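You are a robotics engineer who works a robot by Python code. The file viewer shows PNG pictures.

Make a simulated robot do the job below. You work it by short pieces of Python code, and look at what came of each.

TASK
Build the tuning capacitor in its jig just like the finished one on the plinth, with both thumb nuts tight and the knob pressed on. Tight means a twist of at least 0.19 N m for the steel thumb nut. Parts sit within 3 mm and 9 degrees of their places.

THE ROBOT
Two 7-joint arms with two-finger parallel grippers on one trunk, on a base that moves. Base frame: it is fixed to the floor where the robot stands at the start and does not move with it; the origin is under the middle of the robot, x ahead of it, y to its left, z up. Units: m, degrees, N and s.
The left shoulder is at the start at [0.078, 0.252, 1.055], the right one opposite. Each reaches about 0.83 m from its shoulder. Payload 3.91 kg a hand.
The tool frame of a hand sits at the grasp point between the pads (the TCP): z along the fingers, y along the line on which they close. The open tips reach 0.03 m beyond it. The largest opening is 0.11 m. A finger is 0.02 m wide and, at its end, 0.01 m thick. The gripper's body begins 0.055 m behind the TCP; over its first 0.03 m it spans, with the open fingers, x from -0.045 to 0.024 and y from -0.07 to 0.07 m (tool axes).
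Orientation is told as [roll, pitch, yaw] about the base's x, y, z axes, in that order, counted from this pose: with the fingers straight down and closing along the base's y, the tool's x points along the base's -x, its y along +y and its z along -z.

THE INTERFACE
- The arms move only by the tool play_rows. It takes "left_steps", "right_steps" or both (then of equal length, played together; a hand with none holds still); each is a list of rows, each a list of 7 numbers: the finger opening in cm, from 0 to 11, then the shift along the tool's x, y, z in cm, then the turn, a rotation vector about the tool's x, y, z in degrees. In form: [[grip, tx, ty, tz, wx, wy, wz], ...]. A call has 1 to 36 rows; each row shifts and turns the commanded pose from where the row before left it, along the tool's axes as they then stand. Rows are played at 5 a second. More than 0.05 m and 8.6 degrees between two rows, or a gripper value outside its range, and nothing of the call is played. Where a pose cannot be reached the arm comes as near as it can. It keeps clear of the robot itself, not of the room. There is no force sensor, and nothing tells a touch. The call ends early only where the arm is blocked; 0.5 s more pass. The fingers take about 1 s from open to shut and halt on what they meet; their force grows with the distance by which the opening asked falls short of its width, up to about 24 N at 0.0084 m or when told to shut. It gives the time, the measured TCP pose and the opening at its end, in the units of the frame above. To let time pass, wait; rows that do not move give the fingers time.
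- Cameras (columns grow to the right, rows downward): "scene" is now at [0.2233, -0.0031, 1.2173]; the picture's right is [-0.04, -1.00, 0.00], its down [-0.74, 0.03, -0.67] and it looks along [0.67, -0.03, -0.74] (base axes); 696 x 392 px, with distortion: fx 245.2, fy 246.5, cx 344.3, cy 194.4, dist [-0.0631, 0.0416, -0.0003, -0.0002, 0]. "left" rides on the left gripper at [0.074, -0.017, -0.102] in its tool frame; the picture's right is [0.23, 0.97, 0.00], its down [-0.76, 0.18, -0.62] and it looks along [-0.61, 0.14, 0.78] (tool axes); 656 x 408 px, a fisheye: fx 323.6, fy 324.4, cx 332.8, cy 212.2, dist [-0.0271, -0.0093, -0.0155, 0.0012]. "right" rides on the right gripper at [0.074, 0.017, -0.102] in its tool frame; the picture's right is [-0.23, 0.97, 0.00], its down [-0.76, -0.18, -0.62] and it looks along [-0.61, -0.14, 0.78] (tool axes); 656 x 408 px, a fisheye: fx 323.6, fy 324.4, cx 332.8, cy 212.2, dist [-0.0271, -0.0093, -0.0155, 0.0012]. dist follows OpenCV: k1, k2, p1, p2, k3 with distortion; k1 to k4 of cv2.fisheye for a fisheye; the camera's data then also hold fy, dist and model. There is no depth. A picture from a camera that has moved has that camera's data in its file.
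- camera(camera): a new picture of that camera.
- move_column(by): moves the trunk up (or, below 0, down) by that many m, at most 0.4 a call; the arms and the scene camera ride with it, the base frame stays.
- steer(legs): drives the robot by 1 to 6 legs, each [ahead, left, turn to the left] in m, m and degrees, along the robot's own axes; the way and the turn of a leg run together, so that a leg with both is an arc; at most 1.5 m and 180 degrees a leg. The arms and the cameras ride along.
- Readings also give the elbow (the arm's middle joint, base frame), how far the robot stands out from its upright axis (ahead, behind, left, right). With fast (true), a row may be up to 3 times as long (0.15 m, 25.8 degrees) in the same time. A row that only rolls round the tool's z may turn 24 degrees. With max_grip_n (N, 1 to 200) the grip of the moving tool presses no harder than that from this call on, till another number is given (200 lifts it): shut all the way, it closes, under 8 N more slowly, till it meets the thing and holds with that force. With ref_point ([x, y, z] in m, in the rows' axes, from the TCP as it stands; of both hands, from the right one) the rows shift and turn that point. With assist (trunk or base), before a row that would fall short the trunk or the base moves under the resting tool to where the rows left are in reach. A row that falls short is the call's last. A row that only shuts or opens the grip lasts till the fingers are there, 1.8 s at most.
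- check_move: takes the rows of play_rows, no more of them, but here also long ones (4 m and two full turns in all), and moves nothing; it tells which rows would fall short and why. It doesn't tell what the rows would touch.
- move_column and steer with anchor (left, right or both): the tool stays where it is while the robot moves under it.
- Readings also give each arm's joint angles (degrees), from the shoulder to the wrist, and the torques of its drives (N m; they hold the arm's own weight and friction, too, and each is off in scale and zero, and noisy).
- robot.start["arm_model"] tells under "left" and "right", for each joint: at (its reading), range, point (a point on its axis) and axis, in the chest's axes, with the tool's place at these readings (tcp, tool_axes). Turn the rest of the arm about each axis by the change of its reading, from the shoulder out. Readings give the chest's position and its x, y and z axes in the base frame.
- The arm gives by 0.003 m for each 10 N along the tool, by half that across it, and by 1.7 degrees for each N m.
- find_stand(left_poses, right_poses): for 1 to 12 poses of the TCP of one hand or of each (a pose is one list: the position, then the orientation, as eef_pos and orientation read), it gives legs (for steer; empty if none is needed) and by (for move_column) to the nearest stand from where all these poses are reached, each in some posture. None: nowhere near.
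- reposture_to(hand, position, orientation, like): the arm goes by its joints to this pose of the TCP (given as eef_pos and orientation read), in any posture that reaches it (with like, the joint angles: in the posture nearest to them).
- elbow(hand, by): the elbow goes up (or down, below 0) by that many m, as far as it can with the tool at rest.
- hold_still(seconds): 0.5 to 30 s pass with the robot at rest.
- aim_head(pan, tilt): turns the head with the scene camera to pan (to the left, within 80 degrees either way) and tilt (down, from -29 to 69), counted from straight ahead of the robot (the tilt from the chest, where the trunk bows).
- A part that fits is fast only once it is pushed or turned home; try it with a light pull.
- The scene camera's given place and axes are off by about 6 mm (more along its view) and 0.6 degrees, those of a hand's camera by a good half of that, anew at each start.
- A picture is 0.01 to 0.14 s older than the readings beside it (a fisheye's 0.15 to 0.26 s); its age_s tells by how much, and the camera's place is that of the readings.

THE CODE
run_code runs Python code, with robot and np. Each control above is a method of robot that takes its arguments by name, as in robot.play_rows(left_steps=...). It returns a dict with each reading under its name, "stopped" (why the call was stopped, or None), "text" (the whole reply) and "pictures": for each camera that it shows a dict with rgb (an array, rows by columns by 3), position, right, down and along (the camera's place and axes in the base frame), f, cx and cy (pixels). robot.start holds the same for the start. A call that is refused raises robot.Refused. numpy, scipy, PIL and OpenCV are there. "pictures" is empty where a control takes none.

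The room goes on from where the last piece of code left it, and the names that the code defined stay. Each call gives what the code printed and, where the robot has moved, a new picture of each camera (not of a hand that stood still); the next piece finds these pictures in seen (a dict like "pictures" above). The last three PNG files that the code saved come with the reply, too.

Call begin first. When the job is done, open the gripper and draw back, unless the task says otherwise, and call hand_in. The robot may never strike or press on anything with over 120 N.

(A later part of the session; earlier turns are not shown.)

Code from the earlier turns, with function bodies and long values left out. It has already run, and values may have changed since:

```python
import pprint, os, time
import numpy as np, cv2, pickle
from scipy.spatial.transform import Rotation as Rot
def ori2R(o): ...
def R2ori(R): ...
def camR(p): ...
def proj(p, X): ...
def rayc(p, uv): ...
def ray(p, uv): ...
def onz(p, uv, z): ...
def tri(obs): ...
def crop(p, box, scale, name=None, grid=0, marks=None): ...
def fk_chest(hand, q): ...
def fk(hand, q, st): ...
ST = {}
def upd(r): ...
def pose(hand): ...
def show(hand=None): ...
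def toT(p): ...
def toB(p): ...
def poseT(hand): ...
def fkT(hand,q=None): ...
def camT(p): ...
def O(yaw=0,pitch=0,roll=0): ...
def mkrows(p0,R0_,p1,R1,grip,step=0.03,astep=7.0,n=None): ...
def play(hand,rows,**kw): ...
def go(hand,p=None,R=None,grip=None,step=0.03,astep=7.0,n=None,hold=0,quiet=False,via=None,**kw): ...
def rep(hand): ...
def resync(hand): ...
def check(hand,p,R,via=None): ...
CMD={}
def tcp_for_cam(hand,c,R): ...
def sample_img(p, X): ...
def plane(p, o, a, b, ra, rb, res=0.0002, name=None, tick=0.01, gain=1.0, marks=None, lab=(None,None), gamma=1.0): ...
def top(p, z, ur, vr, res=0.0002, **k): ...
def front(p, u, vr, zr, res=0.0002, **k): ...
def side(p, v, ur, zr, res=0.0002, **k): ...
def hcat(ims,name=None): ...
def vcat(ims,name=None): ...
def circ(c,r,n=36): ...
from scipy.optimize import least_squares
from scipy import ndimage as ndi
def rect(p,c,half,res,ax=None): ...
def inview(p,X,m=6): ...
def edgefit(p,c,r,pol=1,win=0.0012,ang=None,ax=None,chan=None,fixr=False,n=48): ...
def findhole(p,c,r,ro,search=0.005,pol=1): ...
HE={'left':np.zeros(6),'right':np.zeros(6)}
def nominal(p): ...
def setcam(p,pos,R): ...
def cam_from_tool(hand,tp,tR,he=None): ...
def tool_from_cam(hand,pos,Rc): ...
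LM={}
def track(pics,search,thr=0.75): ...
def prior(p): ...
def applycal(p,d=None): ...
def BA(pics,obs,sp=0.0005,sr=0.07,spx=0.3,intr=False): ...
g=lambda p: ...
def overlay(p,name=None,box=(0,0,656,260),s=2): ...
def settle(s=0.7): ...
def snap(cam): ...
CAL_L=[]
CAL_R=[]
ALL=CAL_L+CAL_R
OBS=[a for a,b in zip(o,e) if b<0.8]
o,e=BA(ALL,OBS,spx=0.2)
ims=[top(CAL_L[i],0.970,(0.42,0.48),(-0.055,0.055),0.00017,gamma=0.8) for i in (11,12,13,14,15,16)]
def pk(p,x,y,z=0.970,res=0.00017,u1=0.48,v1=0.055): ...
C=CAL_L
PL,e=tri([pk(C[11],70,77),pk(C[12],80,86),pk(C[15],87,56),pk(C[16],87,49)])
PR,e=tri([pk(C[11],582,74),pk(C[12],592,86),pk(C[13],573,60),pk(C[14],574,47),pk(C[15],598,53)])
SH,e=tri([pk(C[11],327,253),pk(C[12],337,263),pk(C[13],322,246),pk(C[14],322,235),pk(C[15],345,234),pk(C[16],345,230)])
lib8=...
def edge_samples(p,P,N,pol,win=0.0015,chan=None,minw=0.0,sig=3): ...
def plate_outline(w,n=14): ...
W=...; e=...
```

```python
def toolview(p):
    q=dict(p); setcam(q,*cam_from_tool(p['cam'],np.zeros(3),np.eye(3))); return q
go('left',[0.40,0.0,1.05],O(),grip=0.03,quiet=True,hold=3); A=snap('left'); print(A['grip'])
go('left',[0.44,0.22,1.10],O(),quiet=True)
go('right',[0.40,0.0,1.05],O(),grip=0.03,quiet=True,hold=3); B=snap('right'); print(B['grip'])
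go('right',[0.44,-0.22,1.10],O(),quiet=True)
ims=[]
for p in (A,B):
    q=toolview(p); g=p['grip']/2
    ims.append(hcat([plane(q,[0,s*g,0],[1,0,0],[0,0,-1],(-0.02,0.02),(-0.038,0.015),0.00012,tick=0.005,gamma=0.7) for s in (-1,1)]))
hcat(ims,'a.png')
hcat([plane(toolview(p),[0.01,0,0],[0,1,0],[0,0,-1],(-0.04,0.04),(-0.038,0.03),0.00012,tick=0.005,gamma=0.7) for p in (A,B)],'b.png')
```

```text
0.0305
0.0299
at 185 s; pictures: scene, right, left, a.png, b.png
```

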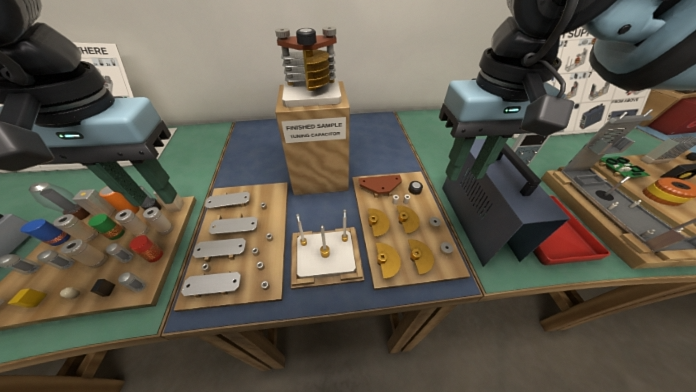

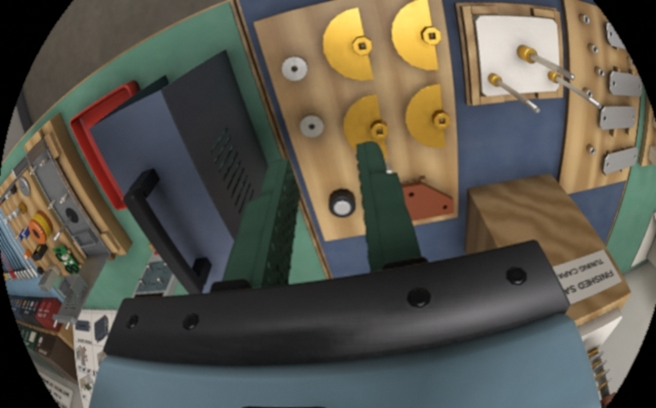

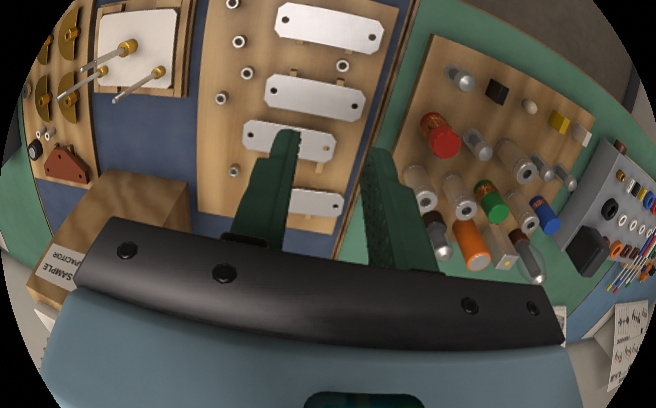

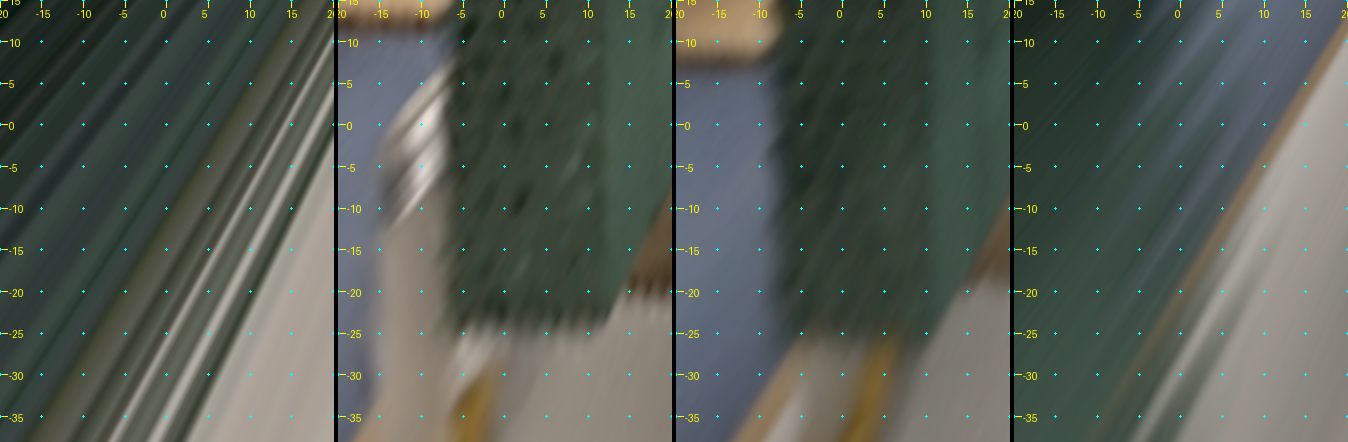

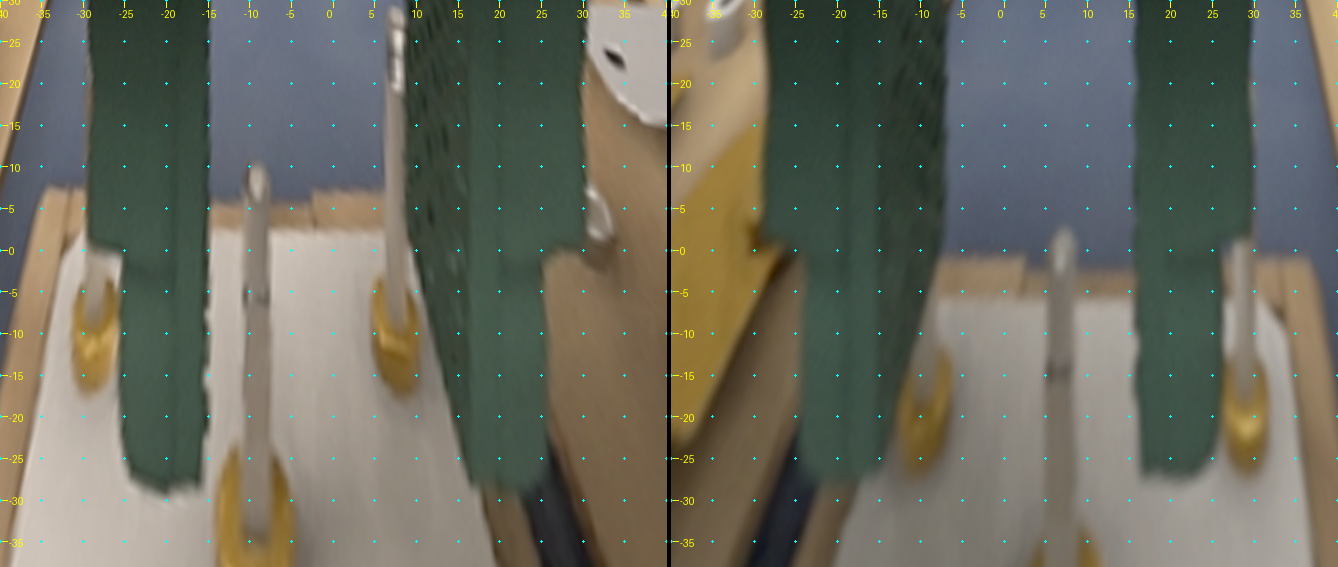

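```python
def Ob(az,phi):  # fingers point toward azimuth az (0 = ahead), tilted phi from the vertical, camera below
    return Rot.from_euler('z',az,degrees=True).as_matrix()@O(0,-phi)
go('right',grip=0.11,quiet=True)
R=Ob(70,55); p=tcp_for_cam('right',[0.36,-0.17,1.05],R); print(p,check('right',p,R))
go('left',[0.42,0.07,1.06],O(0),grip=0.02)
go('right',p,R)
A=snap('right'); B=snap('left')
def intool(p,h):  # picture p expressed in the tool frame of picture h
    q=dict(p); setcam(q,h['tR'].T@(p['position']-h['tp']),h['tR'].T@camR(p)); return q
q=intool(A,B)
plane(q,[0,-0.02,0],[-1,0,0],[0,0,-1],(-0.06,0.06),(-0.045,0.07),0.00014,name='a.png',gamma=0.7)
```

```text
[ 0.41906868 -0.0574148   1.05211245] every row is in reach
L cmd [ 420.   70. 1060.] meas-cmd [ 0.5  0.6 -4. ] rot [0.4 0.1 0.1] g 20.2 q [129.9, 25.9, -89.0, 110.1, -75.3, 92.7, -95.3] tau [16.46, 1.06, 7.49, -1.79, -0.11, -0.16, -0.04] chest [0.0425 0.0011 1.1577]
R cmd [ 419.1  -57.4 1052.1] meas-cmd [1.1 0.1 1.3] rot [0.13 0.07 0.06] g 109.6 q [112.2, 53.3, -85.9, 133.0, -102.6, 38.5, -164.2] tau [9.61, 0.7, 10.16, -0.89, -0.17, -0.66, 0.15] chest [0.0405 0.0015 1.1638]
at 191 s; pictures: scene, right, left, a.png
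```

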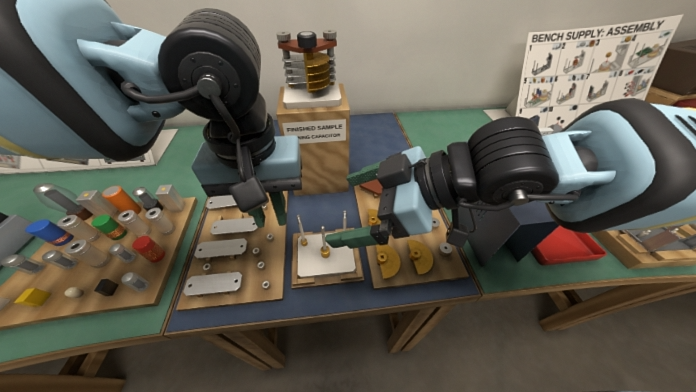

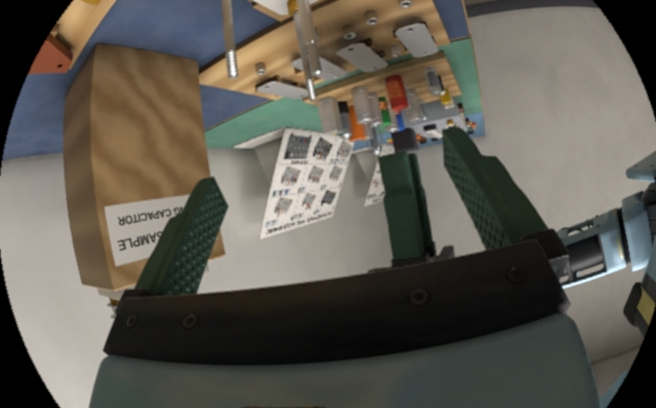

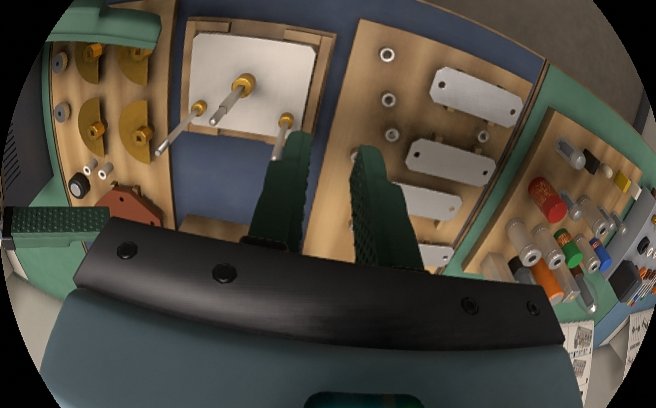

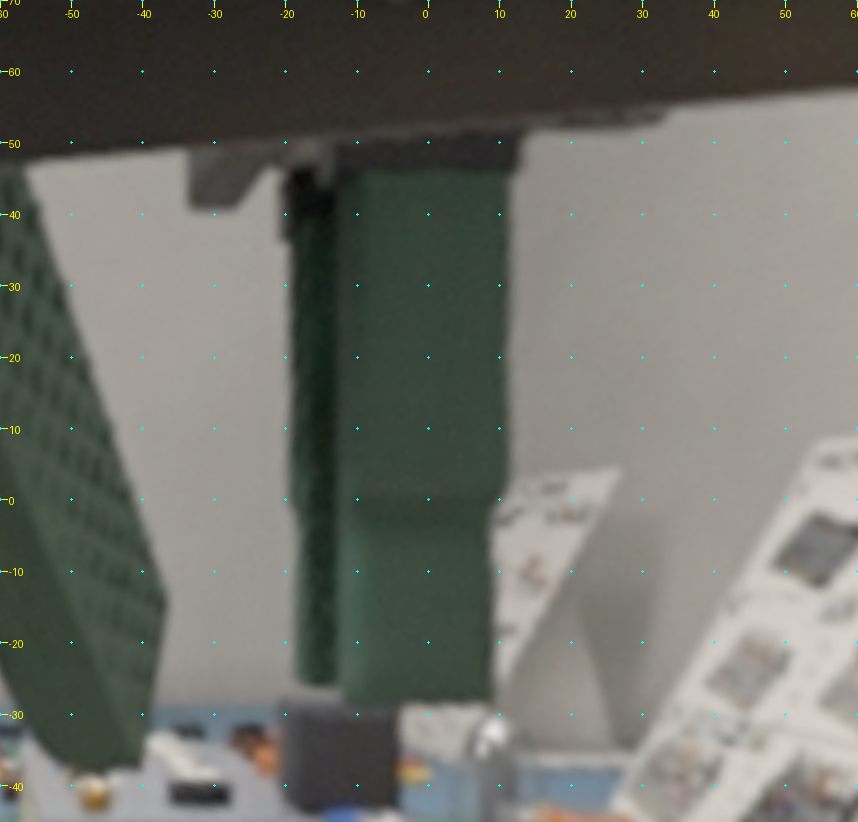

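```python
TIP=0.0287
go('right',[0.44,-0.22,1.10],O(),quiet=True)
hcat([top(CAL_L[i],0.8815,(0.36,0.64),(0.10,0.28),0.00028,tick=0.01) for i in (1,8)],'a.png')
for i in (1,8): print(CAL_L[i]['position'])
hcat([side(A,0.1136,(0.40,0.56),(0.85,0.91),0.0002,tick=0.005)],'b.png')
```

```text
[0.35789918 0.185635   1.20216362]
[0.49536417 0.11128483 1.20104579]
at 194 s; pictures: scene, right, a.png, b.png
```

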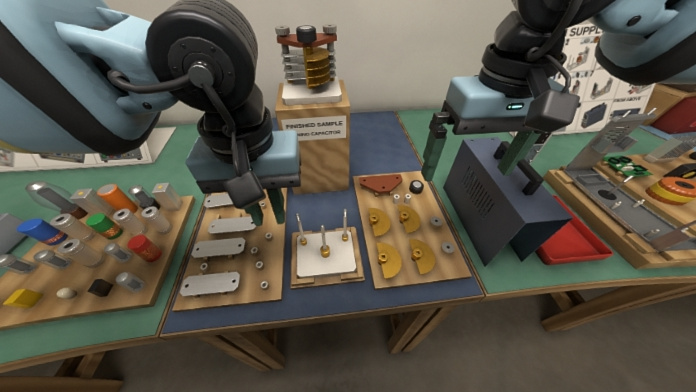

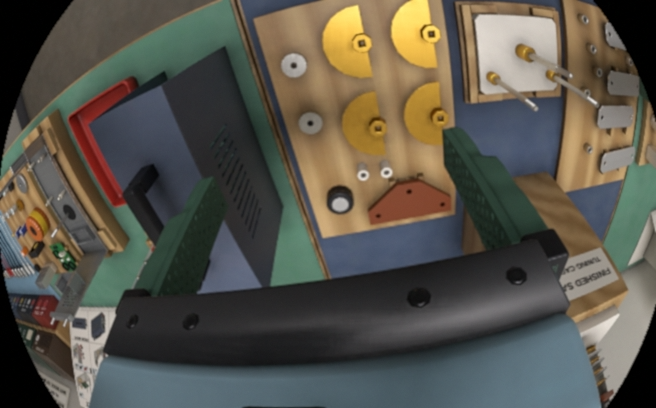

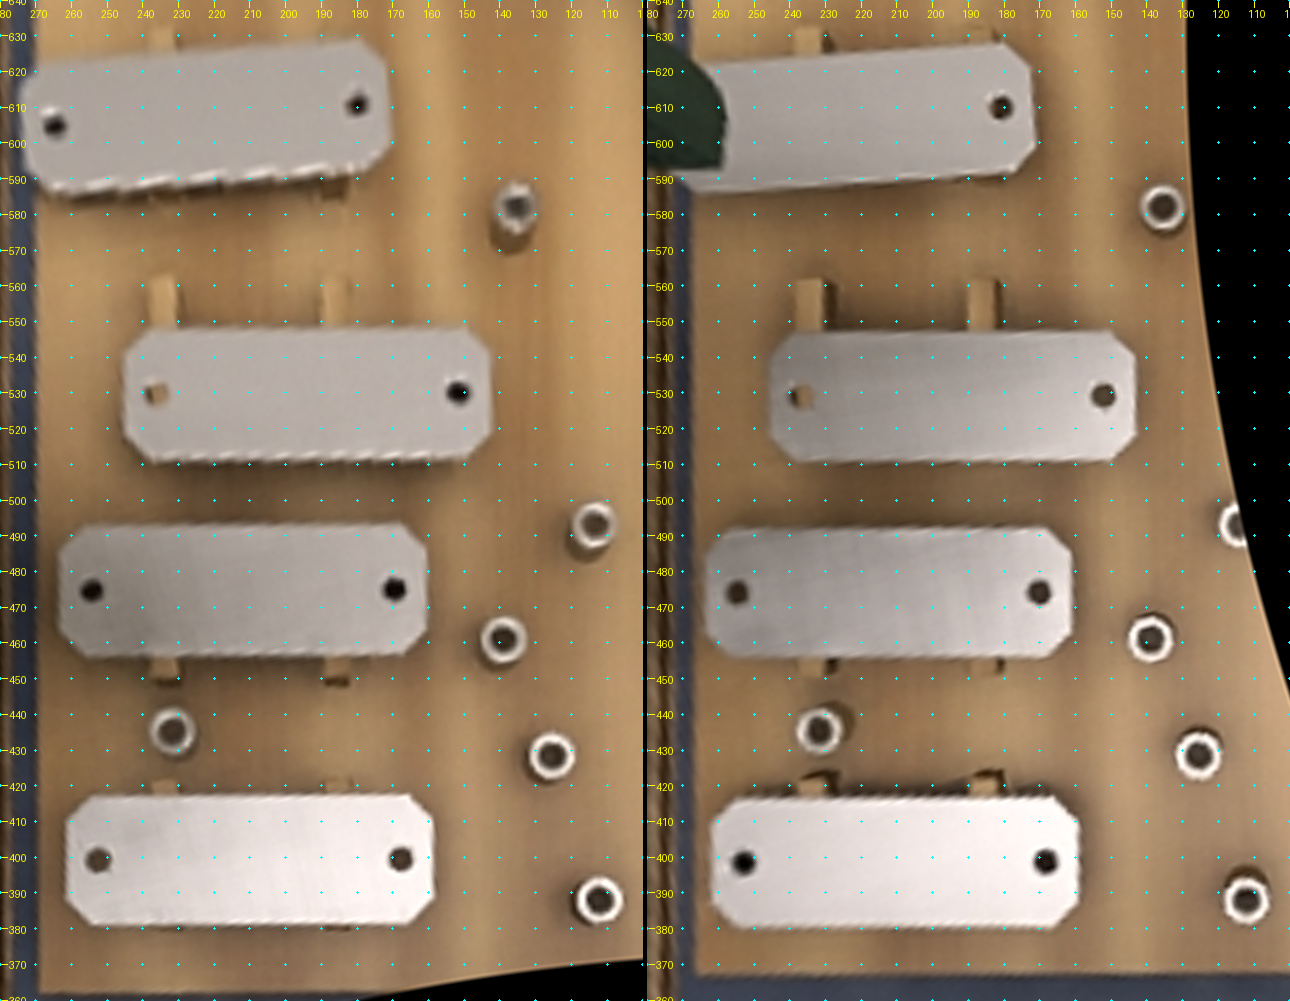

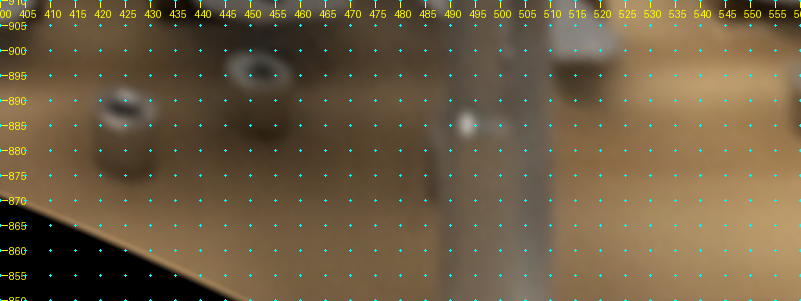

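```python
hcat([top(CAL_L[1],0.8695,(0.34,0.68),(0.06,0.30),0.0004,tick=0.02),top(CAL_R[8],0.8695,(0.34,0.68),(-0.30,-0.06),0.0004,tick=0.02)],'a.png')
```

```text
at 194 s; pictures: a.png
```

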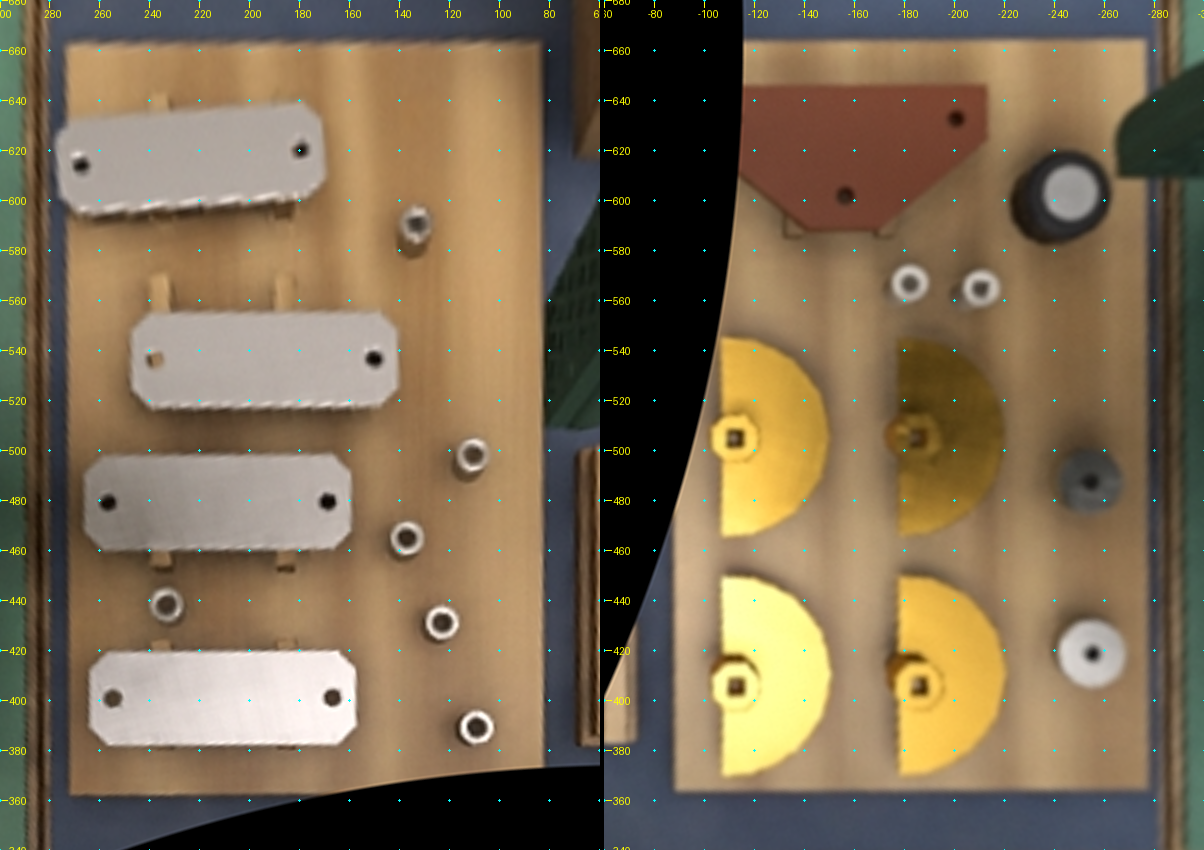

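```python
lib9 = r'''
def gripmask(p,X,margin=5):
    """True where the world points X are not hidden by this camera's own gripper"""
    q=toolview(p); g=p['grip']/2; m=np.zeros(p['rgb'].shape[:2],np.uint8)
    for s in (-1,1):
        for (z0,z1,th,w) in ((0.029,-0.002,0.0105,0.0105),(0.0,-0.05,0.016,0.012)):
            B=np.array([[x,s*(g+y),z] for x in (-w,w) for y in (-0.0005,th) for z in np.linspace(z0,z1,5)])
            cv2.fillConvexPoly(m,cv2.convexHull(proj(q,B).astype(np.int32)),1)
    poly=[(60,250),(95,200),(200,232),(330,258),(440,270),(545,278),(575,345),(656,408),(0,408)] if p['cam']=='left' else [(596,260),(556,225),(450,248),(330,270),(215,285),(115,290),(90,360),(0,408),(656,408)]
    cv2.fillPoly(m,[np.array(poly,np.int32)],1)
    for Hs in p.get('held',[]): cv2.fillConvexPoly(m,cv2.convexHull(proj(q,Hs).astype(np.int32)),1)
    for Hs in p.get('occ',[]): cv2.fillConvexPoly(m,cv2.convexHull(proj(p,Hs).astype(np.int32)),1)
    m=cv2.dilate(m,np.ones((2*margin+1,2*margin+1),np.uint8))
    uv=proj(p,X); i=np.clip(uv[:,1].round().astype(int),0,407); j=np.clip(uv[:,0].round().astype(int),0,655)
    fr=((X-p['position'])@camR(p))[:,2]>0
    return fr&(m[i,j]==0)&(uv[:,0]>5)&(uv[:,0]<650)&(uv[:,1]>5)&(uv[:,1]<402)&(np.hypot(uv[:,0]-p['cx'],uv[:,1]-p['cy'])<312)
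def toolview(p):
    q=dict(p); setcam(q,*cam_from_tool(p['cam'],np.zeros(3),np.eye(3))); return q
# map: three rectangles (u0,u1,v0,v1,z,yaw), three rods (u,v,r)
def map_samples(M,c):
    P=[];N=[];T=[];K=[]
    for k,n in ((0,16),(1,20),(2,20)):
        a,b,_=plate_outline(M[6*k:6*k+6],n); P.append(a); N.append(b); T.append(np.cross(b,[0,0,1.])); K+= [k]*len(a)
    for k in range(3):
        u,v,r=M[18+3*k:21+3*k]; zz=np.linspace(0.905,0.972,14) if k<2 else np.linspace(0.959,0.970,5)
        d=np.array([u-c[0],v-c[1],0]); d/=np.linalg.norm(d); n=np.array([-d[1],d[0],0])
        for s in (-1,1):
            P.append(np.array([[u,v,z] for z in zz])+s*r*n); N.append(np.tile(s*n,(len(zz),1))); T.append(np.tile([0,0,1.],(len(zz),1))); K+=[3+k]*len(zz)
    return np.vstack(P),np.vstack(N),np.vstack(T),np.array(K)
def map_measure(p,M,win=0.0015):
    c=p['position']; P,N,T,K=map_samples(M,c); ok=gripmask(p,P); d=P-c
    e=np.zeros(len(P)); w=np.zeros(len(P))
    for k,ch in ((0,[0,0,1]),(1,[1,0.3,-0.3]),(2,[1,0.3,-0.3])):
        s=K==k; e[s],w[s]=edge_samples(p,P[s],N[s],-1,win=win,chan=ch,sig=5)
    out=-(d*N).sum(1)/-d[:,2]
    ok&=(K>2)|(((out<-0.0)|(out>0.3))&(np.abs(out)<1.2)&(np.hypot(d[:,0],d[:,1])<-1.4*d[:,2]))
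    s=K>2; rr=np.arange(-win-0.0005,win+0.0005,0.00005)
    I=sample_img(p,P[s][:,None,:]+N[s][:,None,:]*rr[None,:,None]).astype(float)
    G=np.linalg.norm(ndi.gaussian_filter1d(I,3,axis=1,order=1),axis=2)/1.7; G[:,:10]=0; G[:,-10:]=0; k=G.argmax(1)
    e[s]=rr[k]; w[s]=G.max(1)*((k>10)&(k<len(rr)-11))
    ok&=(K<3)|((np.hypot(d[:,0],d[:,1])>-0.25*d[:,2])&(np.linalg.norm(d,axis=1)<0.33)&(P[:,2]>p.get('zmin',0)))
    ok&=w>np.where(K>2,0.7,0.55)
    j=np.where(ok)[0]
    uv=proj(p,P[j]+N[j]*e[j,None]); t=proj(p,P[j]+T[j]*1e-4)-proj(p,P[j]); t/=np.linalg.norm(t,axis=1)[:,None]
    return j,uv,np.stack([-t[:,1],t[:,0]],1)
def map_res(q,M,m):
    P=map_samples(M,q['position'])[0]
    return ((proj(q,P[m[0]])-m[1])*m[2]).sum(1) if len(m[0]) else np.zeros(0)
def rob(r,c=1.5): return np.sign(r)*c*np.sqrt(np.log1p((r/c)**2))
'''
open('lib9.py','w').write(lib9); exec(lib9)
MAP=np.r_[W, 0.3625,0.663,0.0825,0.273,0.8695,0.002, 0.3635,0.6645,-0.2775,-0.0875,0.8695,0.002, 0.4675,0.0396,0.003, 0.4677,-0.0443,0.003, 0.4378,-0.0025,0.003]
def BA2(pics,obs,win):
    global MAP
    names=list(LM); ix={n:i for i,n in enumerate(names)}; NP=len(pics)
    PRI=[prior(p) for p in pics]; ms=[map_measure(p,MAP,win) for p in pics]; by=[[o for o in obs if o[0]==i] for i in range(NP)]
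    D=np.array([np.r_[p['tp']-pr[0],Rot.from_matrix(p['tR']@pr[1].T).as_rotvec()] for p,pr in zip(pics,PRI)])
    x=np.r_[HE['left'],HE['right'],MAP,np.concatenate([LM[n]['X'] for n in names]),D.ravel()]; nM=len(MAP); o1=12+nM; o2=o1+3*len(names)
    def fi(x,i,raw=False):
        p=pics[i]; d=x[o2+6*i:o2+6*i+6]; k=0 if p['cam']=='left' else 1; q=dict(p)
        setcam(q,*cam_from_tool(p['cam'],PRI[i][0]+d[:3],Rot.from_rotvec(d[3:]).as_matrix()@PRI[i][1],x[6*k:6*k+6]))
        L=x[o1:o2].reshape(-1,3); r1=map_res(q,x[12:o1],ms[i])
        r2=(proj(q,L[[ix[o[1]] for o in by[i]]])-np.array([o[2] for o in by[i]])).ravel() if by[i] else np.zeros(0)
        if raw: return r1,r2
        return np.r_[r1/0.35,r2/0.15,d[:3]/0.00045,np.degrees(d[3:])/0.04]
    for it in range(6):
        H=np.zeros((len(x),len(x))); g=np.zeros(len(x))
        for i in range(NP):
            r=fi(x,i); k=0 if pics[i]['cam']=='left' else 1
            cols=list(range(6*k,6*k+6))+list(range(12,o1))+[o1+3*ix[o[1]]+a for o in by[i] for a in range(3)]+list(range(o2+6*i,o2+6*i+6))
            J=np.zeros((len(r),len(cols)))
            for a,cn in enumerate(cols):
                y=x.copy(); y[cn]+=1e-6; J[:,a]=(fi(y,i)-r)/1e-6
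            w=1/(1+(r/1.2)**2); w[-6:]=1
            H[np.ix_(cols,cols)]+=J.T@(J*w[:,None]); g[cols]+=J.T@(w*r)
        H[np.diag_indices(len(x))]+=1/0.01**2
        x=x-np.linalg.solve(H,g)
    sd=np.sqrt(np.diag(np.linalg.inv(H)))
    HE['left']=x[:6].copy(); HE['right']=x[6:12].copy(); MAP=x[12:o1].copy()
    for n in names: LM[n]['X']=x[o1+3*ix[n]:][:3].copy()
    for i,p in enumerate(pics): applycal(p,x[o2+6*i:o2+6*i+6])
    R=[fi(x,i,True) for i in range(NP)]; K=map_samples(MAP,np.zeros(3))[3]; r1=np.concatenate([r[0] for r in R]); kk=np.concatenate([K[m[0]] for m in ms])
    print('edges',[(int((kk==k).sum()),np.median(np.abs(r1[kk==k])).round(2)) for k in range(6)],'holes',np.median(np.abs(np.concatenate([r[1] for r in R]))).round(3))
    for k,h in enumerate(['left','right']): print(h,(HE[h][:3]*1000).round(2),np.degrees(HE[h][3:]).round(3),'sd',(sd[6*k:6*k+3]*1000).round(2))
    D=x[o2:].reshape(-1,6); print('pose dev',(D[:,:3].std(0)*1000).round(2),np.degrees(D[:,3:].std(0)).round(3))
    for k in range(3): print((MAP[6*k:6*k+5]*1000).round(2),np.degrees(MAP[6*k+5]).round(3))
    print((MAP[18:]*1000).round(2))
t0=time.time()
BA2(ALL,OBS,0.002); BA2(ALL,OBS,0.0012); print(time.time()-t0)
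```

```text
edges [(1208, np.float64(0.16)), (1068, np.float64(0.16)), (1129, np.float64(0.18)), (407, np.float64(0.26)), (459, np.float64(0.29)), (213, np.float64(0.22))] holes 0.076
left [-4.13  1.81 -0.07] [-0.042  0.184  0.101] sd [0.14 0.13 0.55]
right [0.55 3.94 0.69] [ 0.038  0.057 -0.027] sd [0.14 0.14 0.55]
pose dev [0.45 0.46 0.47] [0.025 0.021 0.033]
[396.63 488.1  -58.19  53.3  882.09] 0.261
[362.54 662.67  83.2  273.1  869.48] 0.26
[ 364.31  663.82 -276.75  -87.28  870.1 ] 0.268
[467.22  39.71   2.85 467.65 -44.23   2.84 438.36  -2.48   2.99]
edges [(1198, np.float64(0.16)), (1069, np.float64(0.15)), (1130, np.float64(0.17)), (410, np.float64(0.23)), (445, np.float64(0.27)), (210, np.float64(0.21))] holes 0.077
left [-4.11  1.8  -0.09] [-0.044  0.181  0.1  ] sd [0.14 0.13 0.55]
right [0.6  3.91 0.67] [ 0.033  0.047 -0.028] sd [0.14 0.13 0.55]
pose dev [0.44 0.45 0.47] [0.026 0.021 0.032]
[396.63 488.13 -58.19  53.3  882.11] 0.266
[362.53 662.63  83.2  273.09 869.56] 0.257
[ 364.33  663.84 -276.78  -87.26  870.12] 0.278
[467.24  39.68   2.85 467.63 -44.25   2.83 438.36  -2.45   2.97]
102.95945596694946
at 194 s; pictures: none, as the robot has not moved
```

```python
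lib10 = r'''
GONE=set()
def track1(p,search=0.002,thr=0.72):
    obs=[]
    for n,l in LM.items():
        if n in GONE or not gripmask(p,circ(l['X'],l['ro'],8),2).all(): continue
        d=l['X']-p['position']
        if np.hypot(*d[:2])>-1.2*d[2]: continue
        c,sc=findhole(p,l['X'],l['r'],l['ro'],search,l['pol'])
        if sc<thr: continue
        c2,rf,e=edgefit(p,c,l['r'],l['pol'])
        if e<0.00025 and abs(rf-l['r'])<0.0008: obs.append((n,proj(p,c2)[0]))
    return obs
def locate(p,verbose=True):
    d=np.zeros(6); applycal(p,d)
    for win in (0.002,0.001):
        m=map_measure(p,MAP,win); ob=track1(p)
        L=np.array([LM[o[0]]['X'] for o in ob]); UV=np.array([o[1] for o in ob])
        def f(d):
            applycal(p,d); r2=(proj(p,L)-UV).ravel() if ob else np.zeros(0)
            return np.r_[map_res(p,MAP,m)/0.35,r2/0.17,d[:3]/0.00048,np.degrees(d[3:])/0.035]
        for it in range(6):
            r=f(d); J=np.array([(f(d+1e-6*np.eye(6)[a])-r)/1e-6 for a in range(6)]).T
            w=1/(1+(r/(3.0 if it<2 else 1.2))**2); w[-6:]=1
            H=J.T@(J*w[:,None]); d=d-np.linalg.solve(H,J.T@(w*r))
    r=f(d); sd=np.sqrt(np.diag(np.linalg.inv(H))); p['d']=d; p['sd']=sd; p['m']=m
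    if verbose: print('  loc: edges',len(m[0]),'holes',len(ob),'med',np.median(np.abs(r[:-6])).round(2) if len(r)>6 else None,'dev',(d[:3]*1000).round(2),'sd',(sd[:3]*1000).round(2),'true',(p['tp']*1000).round(2),R2ori(p['tR']).round(2))
    return p
OFF={'left':[np.array([-0.0013,0,-0.001]),np.eye(3)],'right':[np.array([-0.0007,0.0003,0.0017]),np.eye(3)]}
HELD={'left':[],'right':[]}; OCC=[]; ZMIN=[0]
def look(hand,verbose=True):
    p=snap(hand); p['held']=list(HELD[hand]); p['occ']=list(OCC); p['zmin']=ZMIN[0]; locate(p,verbose)
    OFF[hand]=[p['tp']-p['cp'],p['tR']@p['cR'].T]
    return p
def tgo(hand,p=None,R=None,via=None,**k):
    """move so that the true pose (as last located) becomes p, R"""
    o=OFF[hand]
    p=None if p is None else np.array(p,float)-o[0]; R=None if R is None else o[1].T@R
    if via: via=[(np.array(w[0],float)-o[0],None if w[1] is None else o[1].T@w[1]) for w in via]
    k.setdefault('quiet',True)
    return go(hand,p,R,via=via,**k)
def tpose(hand): return CMD[hand]['p']+OFF[hand][0], OFF[hand][1]@CMD[hand]['R']
def rel(hand,d,**k):
    k.setdefault('quiet',True); return go(hand,CMD[hand]['p']+np.array(d,float),**k)
def perr(pic,p,R): return (pic['tp']-p)*1000, np.degrees(Rot.from_matrix(pic['tR']@R.T).as_rotvec())
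def servo(hand,p,R,tol=0.25,atol=0.15,n=4,ztol=0.5,**k):
    p=np.array(p,float)
    for i in range(n):
        tgo(hand,p,R,**(k if i==0 else {})); pic=look(hand,False); e,a=perr(pic,p,R)
        print('  servo',i,'err',e.round(2),a.round(2),'sd',(pic['sd'][:3]*1000).round(2),'n',len(pic['m'][0]))
        if np.hypot(*e[:2])<tol and abs(e[2])<ztol and np.abs(a).max()<atol: break
    return pic
def grip(hand,g,f=None,hold=1):
    kw={} if f is None else {'max_grip_n':f}
    CMD[hand]['g']=g; play(hand,[[g*100,0,0,0,0,0,0]]*hold,**kw); return ST[hand+'_grip_width']
def box(x,y,z): return np.array([[a,b,c] for a in x for b in y for c in z],float)
def fingermarks(p,g=None,drop=0.0):
    g=p['grip'] if g is None else g
    B=np.array([[x,s*(g/2+y),TIP+drop] for s in (-1,1) for x in np.linspace(-0.01,0.01,5) for y in (0,0.01)])
    return B@p['tR'].T+p['tp']
'''
open('lib10.py','w').write(lib10); exec(lib10)
YJ=0.267
def plate_pose(n):
    a,b=LM[n+'R']['X'],LM[n+'L']['X']; c=(a+b)/2; d=b-a
    return c,np.degrees(np.arctan2(d[1],d[0]))   # azimuth of the long axis (about 90)
for n in ['p1','p2','p3','p4']: print(n,(plate_pose(n)[0]*1000).round(2),round(plate_pose(n)[1],2))
c,az=plate_pose('p3'); R=O(az); G=c+0.024*np.array([np.cos(np.radians(az)),np.sin(np.radians(az)),0])
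tgo('left',[0.48,0.19,1.05],O(45),grip=0.045)
A=servo('left',[G[0],G[1],0.8835+TIP+0.012],R)
top(A,0.8835,(0.47,0.59),(0.13,0.27),0.00016,name='a.png',marks=fingermarks(A,drop=0.012))
```

```text
p1 [399.04 210.06 883.23] 90.31
p2 [474.2  211.92 883.06] 90.23
p3 [528.76 193.9  883.58] 90.37
p4 [606.15 222.42 883.45] 94.07
  servo 0 err [ 1.52  0.29 -1.33] [ 0.2   0.14 -0.3 ] sd [0.06 0.06 0.05] n 40
  servo 1 err [-0.1  -0.4   0.15] [0.17 0.16 0.24] sd [0.06 0.07 0.05] n 41
  servo 2 err [-0.29  0.87  0.16] [-0.38 -0.31  0.23] sd [0.07 0.07 0.06] n 39
  servo 3 err [-0.2  -0.45  0.14] [ 0.14  0.13 -0.25] sd [0.06 0.06 0.05] n 41
at 202 s; pictures: scene, left, a.png
```

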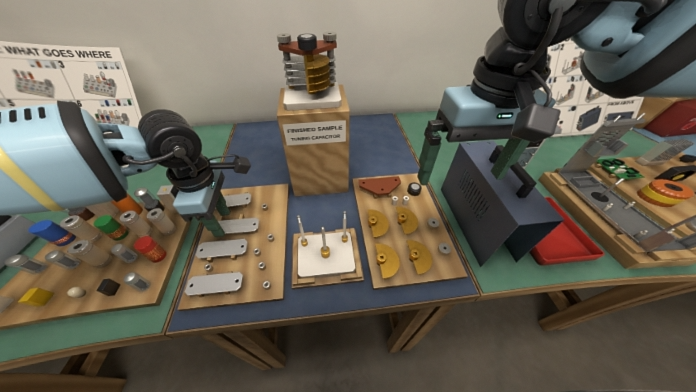

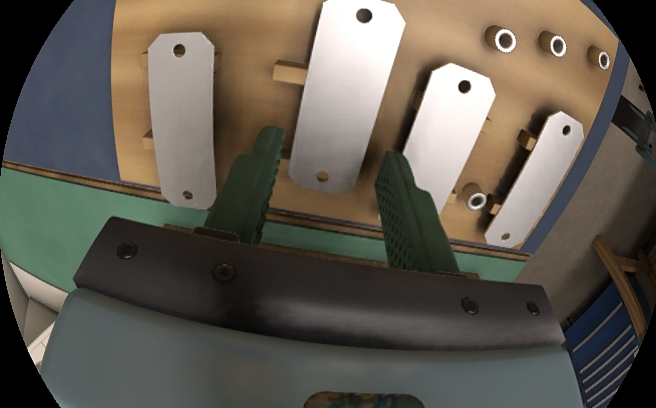

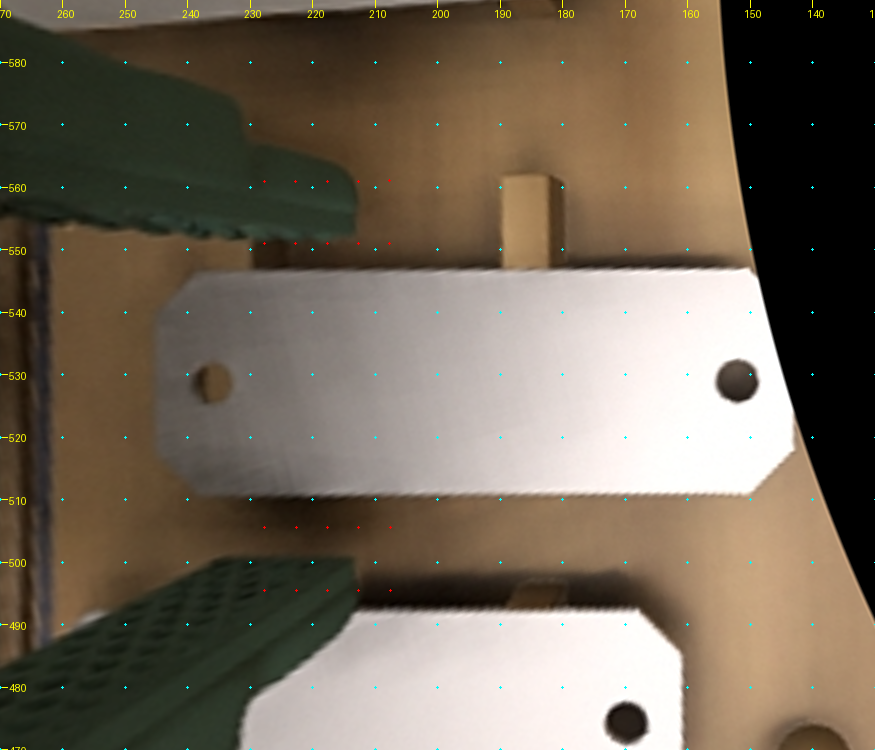

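```python
prev=A
for d in [(0,0.3,0),(0,0.3,0),(0,-0.3,0),(0,-0.3,0),(0,0,0),(0.3,0,0),(0.3,0,0),(-0.3,0,0),(-0.3,0,0),(0,0,2),(0,0,-2),(0,0,-2),(0,1,0),(0,-1,0)]:
    rel('left',np.array(d)/1000); B=look('left',False)
    print(d,((B['tp']-prev['tp'])*1000).round(2),'off',((B['tp']-B['cp'])*1000).round(2),np.degrees(Rot.from_matrix(B['tR']@B['cR'].T).as_rotvec()).round(2),B['q'],round(B['chest'][2],4)); prev=B
```

```text
(0, 0.3, 0) [ 0.22  1.   -0.05] off [-0.15  1.01 -1.93] [ 0.11  0.15 -0.09] [117.7, 40.6, -102.0, 95.8, -88.6, 80.0, -35.1] 1.1678
(0, 0.3, 0) [-0.04 -0.01  0.02] off [-0.19  0.7  -1.91] [ 0.12  0.13 -0.08] [117.7, 40.6, -102.0, 95.8, -88.6, 80.0, -35.1] 1.1678
(0, -0.3, 0) [-0.   -0.   -0.01] off [-0.2   1.   -1.92] [ 0.12  0.13 -0.08] [117.7, 40.6, -102.0, 95.8, -88.6, 80.0, -35.1] 1.1678
(0, -0.3, 0) [-0.    0.   -0.01] off [-0.2   1.3  -1.93] [ 0.11  0.13 -0.08] [117.7, 40.6, -102.0, 95.8, -88.6, 80.0, -35.1] 1.1678
(0, 0, 0) [-0.02 -0.    0.  ] off [-0.22  1.3  -1.93] [ 0.11  0.13 -0.08] [117.7, 40.6, -102.0, 95.8, -88.6, 80.0, -35.1] 1.1678
(0.3, 0, 0) [0.02 0.01 0.01] off [-0.5   1.31 -1.92] [ 0.12  0.13 -0.08] [117.7, 40.6, -102.0, 95.8, -88.6, 80.0, -35.1] 1.1678
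(0.3, 0, 0) [-0. -0. -0.] off [-0.8   1.31 -1.92] [ 0.11  0.13 -0.08] [117.7, 40.6, -102.0, 95.8, -88.6, 80.0, -35.1] 1.1678
(-0.3, 0, 0) [-0.01 -0.    0.  ] off [-0.51  1.31 -1.92] [ 0.11  0.13 -0.08] [117.7, 40.6, -102.0, 95.8, -88.6, 80.0, -35.1] 1.1678
(-0.3, 0, 0) [ 0.01 -0.01 -0.  ] off [-0.2   1.3  -1.92] [ 0.11  0.13 -0.08] [117.7, 40.6, -102.0, 95.8, -88.6, 80.0, -35.1] 1.1678
(0, 0, 2) [-0.15 -1.01  2.06] off [-0.35  0.3  -1.86] [ 0.14  0.1  -0.1 ] [117.8, 40.5, -101.9, 95.9, -88.5, 80.2, -35.0] 1.1678
(0, 0, -2) [-0.07  0.   -2.01] off [-0.43  0.3  -1.87] [ 0.16  0.1  -0.07] [117.6, 40.5, -102.0, 95.9, -88.6, 80.0, -35.0] 1.1678
(0, 0, -2) [ 0.16  1.   -2.05] off [-0.26  1.3  -1.92] [ 0.15  0.12 -0.07] [117.4, 40.6, -102.1, 95.8, -88.8, 79.9, -35.1] 1.1678
(0, 1, 0) [ 0.17  1.03 -0.02] off [-0.09  1.33 -1.93] [ 0.11  0.13 -0.1 ] [117.4, 40.7, -102.1, 95.8, -88.8, 79.9, -35.2] 1.1678
(0, -1, 0) [-0.23 -1.03 -0.  ] off [-0.32  1.31 -1.94] [ 0.14  0.1  -0.09] [117.4, 40.6, -102.0, 95.8, -88.8, 79.9, -35.1] 1.1678
at 217 s; pictures: scene
```

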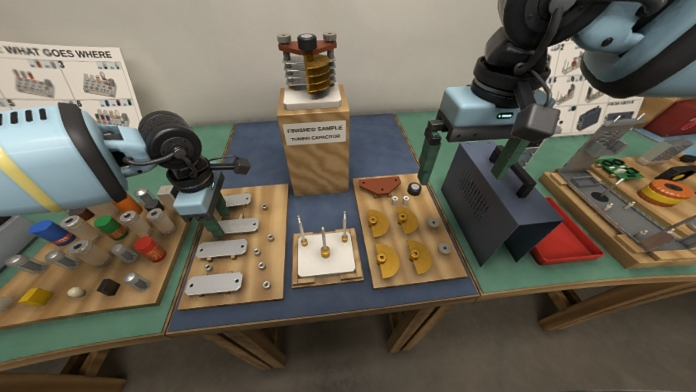

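```python
rel('left',[0,0,0.005]); B0=look('left',False)
def sweep(ds):
    for d in ds:
        if len(d)==3: rel('left',np.array(d)/1000)
        else: go('left',R=Rot.from_euler('z',d[0],degrees=True).as_matrix()@CMD['left']['R'],quiet=True)
        B=look('left',False)
        print('cmd',((B['cp']-B0['cp'])*1000).round(2),np.degrees(Rot.from_matrix(B['cR']@B0['cR'].T).as_rotvec())[2].round(2),'true',((B['tp']-B0['tp'])*1000).round(2),np.degrees(Rot.from_matrix(B['tR']@B0['tR'].T).as_rotvec()).round(2),B['q'])
sweep([(0,.25,0)]*9+[(0,-.25,0)]*9); print()
sweep([(.25,0,0)]*8+[(-.25,0,0)]*8); print()
sweep([(0.15,)]*5+[(-0.15,)]*5)
```

```text
cmd [0.   0.25 0.  ] 0.0 true [-0.04 -0.09 -0.06] [-0.02  0.01 -0.02] [117.9, 40.6, -101.7, 95.9, -88.4, 80.4, -35.1]
cmd [0.  0.5 0. ] 0.0 true [-0.03 -0.01 -0.05] [-0.01  0.01 -0.02] [117.9, 40.6, -101.7, 95.9, -88.4, 80.4, -35.1]
cmd [0.   0.75 0.  ] 0.0 true [-0.01 -0.06 -0.05] [-0.01  0.01 -0.02] [117.9, 40.6, -101.7, 95.9, -88.4, 80.4, -35.1]
cmd [0. 1. 0.] 0.0 true [ 0.17  1.02 -0.05] [-0.03  0.03 -0.05] [117.9, 40.8, -101.7, 95.9, -88.4, 80.4, -35.2]
cmd [0.   1.25 0.  ] 0.0 true [ 0.18  0.91 -0.08] [-0.04  0.03 -0.07] [117.9, 40.8, -101.7, 95.9, -88.4, 80.4, -35.2]
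cmd [0.  1.5 0. ] 0.0 true [-0.05 -0.2  -0.08] [ 0.05  0.01 -0.05] [117.8, 40.6, -101.7, 95.9, -88.4, 80.4, -35.1]
cmd [0.   1.75 0.  ] 0.0 true [ 0.   -0.12 -0.05] [ 0.05  0.02 -0.05] [117.9, 40.6, -101.7, 95.9, -88.4, 80.4, -35.1]
cmd [0. 2. 0.] 0.0 true [ 0.07  0.93 -0.04] [ 0.02 -0.01 -0.06] [117.8, 40.8, -101.7, 95.9, -88.4, 80.5, -35.2]
cmd [0.   2.25 0.  ] 0.0 true [ 0.09  0.9  -0.05] [ 0.01 -0.   -0.07] [117.8, 40.8, -101.7, 95.9, -88.4, 80.5, -35.2]
cmd [0. 2. 0.] 0.0 true [ 0.09  0.89 -0.08] [ 0.01 -0.   -0.08] [117.8, 40.8, -101.7, 95.9, -88.4, 80.5, -35.2]
cmd [0.   1.75 0.  ] 0.0 true [ 0.08  0.9  -0.06] [ 0.   -0.01 -0.07] [117.8, 40.8, -101.7, 95.9, -88.4, 80.5, -35.2]
cmd [0.  1.5 0. ] 0.0 true [ 0.12  0.91 -1.08] [ 0.02  0.01 -0.05] [117.7, 40.7, -101.7, 95.9, -88.5, 80.4, -35.2]
cmd [0.   1.25 0.  ] 0.0 true [ 0.11  0.93 -1.06] [ 0.02  0.01 -0.05] [117.7, 40.7, -101.7, 95.9, -88.5, 80.4, -35.2]
cmd [0. 1. 0.] 0.0 true [ 0.06 -0.14 -1.07] [ 0.05  0.04 -0.05] [117.7, 40.6, -101.7, 95.9, -88.5, 80.4, -35.1]
cmd [0.   0.75 0.  ] 0.0 true [ 0.09 -0.14 -1.05] [ 0.05  0.04 -0.04] [117.7, 40.6, -101.7, 95.9, -88.5, 80.4, -35.1]
cmd [0.  0.5 0. ] 0.0 true [ 0.09 -0.1  -1.06] [ 0.05  0.04 -0.04] [117.7, 40.6, -101.7, 95.9, -88.5, 80.4, -35.1]
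cmd [0.   0.25 0.  ] 0.0 true [-0.05 -1.04 -1.1 ] [-0.02  0.04 -0.01] [117.7, 40.5, -101.7, 95.9, -88.5, 80.4, -35.0]
cmd [0. 0. 0.] 0.0 true [-0.04 -1.   -1.06] [-0.02  0.04 -0.01] [117.7, 40.5, -101.7, 95.9, -88.5, 80.4, -35.0]

cmd [0.25 0.   0.  ] 0.0 true [-0.06 -0.97 -1.09] [-0.02  0.03 -0.01] [117.7, 40.5, -101.7, 95.9, -88.5, 80.4, -35.0]
cmd [0.5 0.  0. ] 0.0 true [-0.04 -0.99 -1.08] [-0.02  0.04 -0.01] [117.7, 40.5, -101.7, 95.9, -88.5, 80.4, -35.0]
cmd [0.75 0.   0.  ] 0.0 true [ 0.87 -1.15 -1.1 ] [ 0.    0.02 -0.02] [117.7, 40.4, -101.7, 95.6, -88.5, 80.4, -35.1]
cmd [1. 0. 0.] 0.0 true [ 0.84 -1.12 -1.06] [ 0.01  0.01 -0.01] [117.7, 40.4, -101.7, 95.6, -88.5, 80.4, -35.1]
cmd [1.25 0.   0.  ] 0.0 true [ 0.89 -1.12 -1.06] [ 0.01  0.01 -0.02] [117.7, 40.4, -101.7, 95.6, -88.5, 80.4, -35.1]
cmd [1.5 0.  0. ] 0.0 true [ 0.97 -1.18 -0.01] [ 0.03  0.03 -0.06] [117.8, 40.4, -101.6, 95.7, -88.4, 80.5, -35.1]
cmd [1.75 0.   0.  ] 0.0 true [ 0.98 -0.11 -0.05] [ 0.03  0.   -0.02] [117.8, 40.5, -101.6, 95.6, -88.4, 80.5, -35.3]
cmd [2. 0. 0.] 0.0 true [ 1.98 -0.21 -1.06] [ 0.03  0.02 -0.03] [117.7, 40.4, -101.6, 95.4, -88.5, 80.4, -35.4]
cmd [1.75 0.   0.  ] 0.0 true [ 1.89 -1.26 -0.03] [-0.01  0.02 -0.03] [117.7, 40.3, -101.6, 95.4, -88.4, 80.5, -35.3]
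cmd [1.5 0.  0. ] 0.0 true [ 1.05 -0.24  0.01] [ 0.06  0.02 -0.05] [117.8, 40.5, -101.6, 95.6, -88.5, 80.5, -35.3]
cmd [1.25 0.   0.  ] 0.0 true [ 1.05 -0.25 -0.01] [ 0.05  0.02 -0.05] [117.8, 40.5, -101.6, 95.6, -88.5, 80.5, -35.3]
cmd [1. 0. 0.] 0.0 true [ 1.03 -0.26 -0.02] [ 0.05  0.02 -0.05] [117.8, 40.5, -101.6, 95.6, -88.5, 80.5, -35.3]
cmd [0.75 0.   0.  ] 0.0 true [ 1.03 -0.26 -0.01] [ 0.05  0.02 -0.05] [117.8, 40.5, -101.6, 95.6, -88.5, 80.5, -35.3]
cmd [0.5 0.  0. ] 0.0 true [ 1.04 -0.25 -0.02] [ 0.05  0.02 -0.05] [117.8, 40.5, -101.6, 95.6, -88.5, 80.5, -35.3]
cmd [0.25 0.   0.  ] 0.0 true [ 0.07 -0.06  0.05] [ 0.03  0.02 -0.05] [117.8, 40.7, -101.6, 95.9, -88.5, 80.5, -35.1]
cmd [0. 0. 0.] 0.0 true [ 0.04 -0.11 -0.01] [ 0.02  0.02 -0.06] [117.8, 40.7, -101.6, 95.9, -88.5, 80.5, -35.1]

cmd [0. 0. 0.] 0.15 true [-0.09 -1.08 -0.03] [-0.03  0.01 -0.06] [117.7, 40.5, -101.6, 95.9, -88.5, 80.5, -35.0]
cmd [0. 0. 0.] 0.3 true [-0.06 -1.24  0.01] [0.06 0.02 0.38] [117.7, 40.5, -101.6, 95.9, -88.5, 80.5, -34.5]
cmd [0. 0. 0.] 0.45 true [-0.05 -1.24  0.  ] [0.05 0.02 0.37] [117.7, 40.5, -101.6, 95.9, -88.5, 80.5, -34.5]
cmd [0. 0. 0.] 0.6 true [-0.05 -1.24  0.01] [0.06 0.01 0.38] [117.7, 40.5, -101.6, 95.9, -88.5, 80.5, -34.5]
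cmd [0. 0. 0.] 0.75 true [-0.09 -0.14  0.05] [ 0.07 -0.01  0.96] [117.7, 40.7, -101.5, 95.9, -88.5, 80.5, -34.1]
cmd [0. 0. 0.] 0.6 true [-0.06 -0.13  0.06] [ 0.07 -0.    0.96] [117.7, 40.7, -101.5, 95.9, -88.5, 80.5, -34.1]
cmd [0. 0. 0.] 0.45 true [-0.02 -0.13 -1.02] [0.05 0.01 0.46] [117.6, 40.6, -101.6, 95.9, -88.6, 80.5, -34.6]
cmd [0. 0. 0.] 0.3 true [-0.   -0.18 -1.02] [0.05 0.01 0.45] [117.6, 40.6, -101.6, 95.9, -88.6, 80.5, -34.6]
cmd [0. 0. 0.] 0.15 true [-0.04 -1.16  0.07] [0.05 0.05 0.47] [117.7, 40.5, -101.5, 95.9, -88.5, 80.6, -34.5]
cmd [0. 0. 0.] -0.0 true [-0.16 -1.25  0.04] [ 0.05 -0.01 -0.04] [117.7, 40.5, -101.5, 95.9, -88.5, 80.6, -35.0]
at 266 s; pictures: scene, left
```

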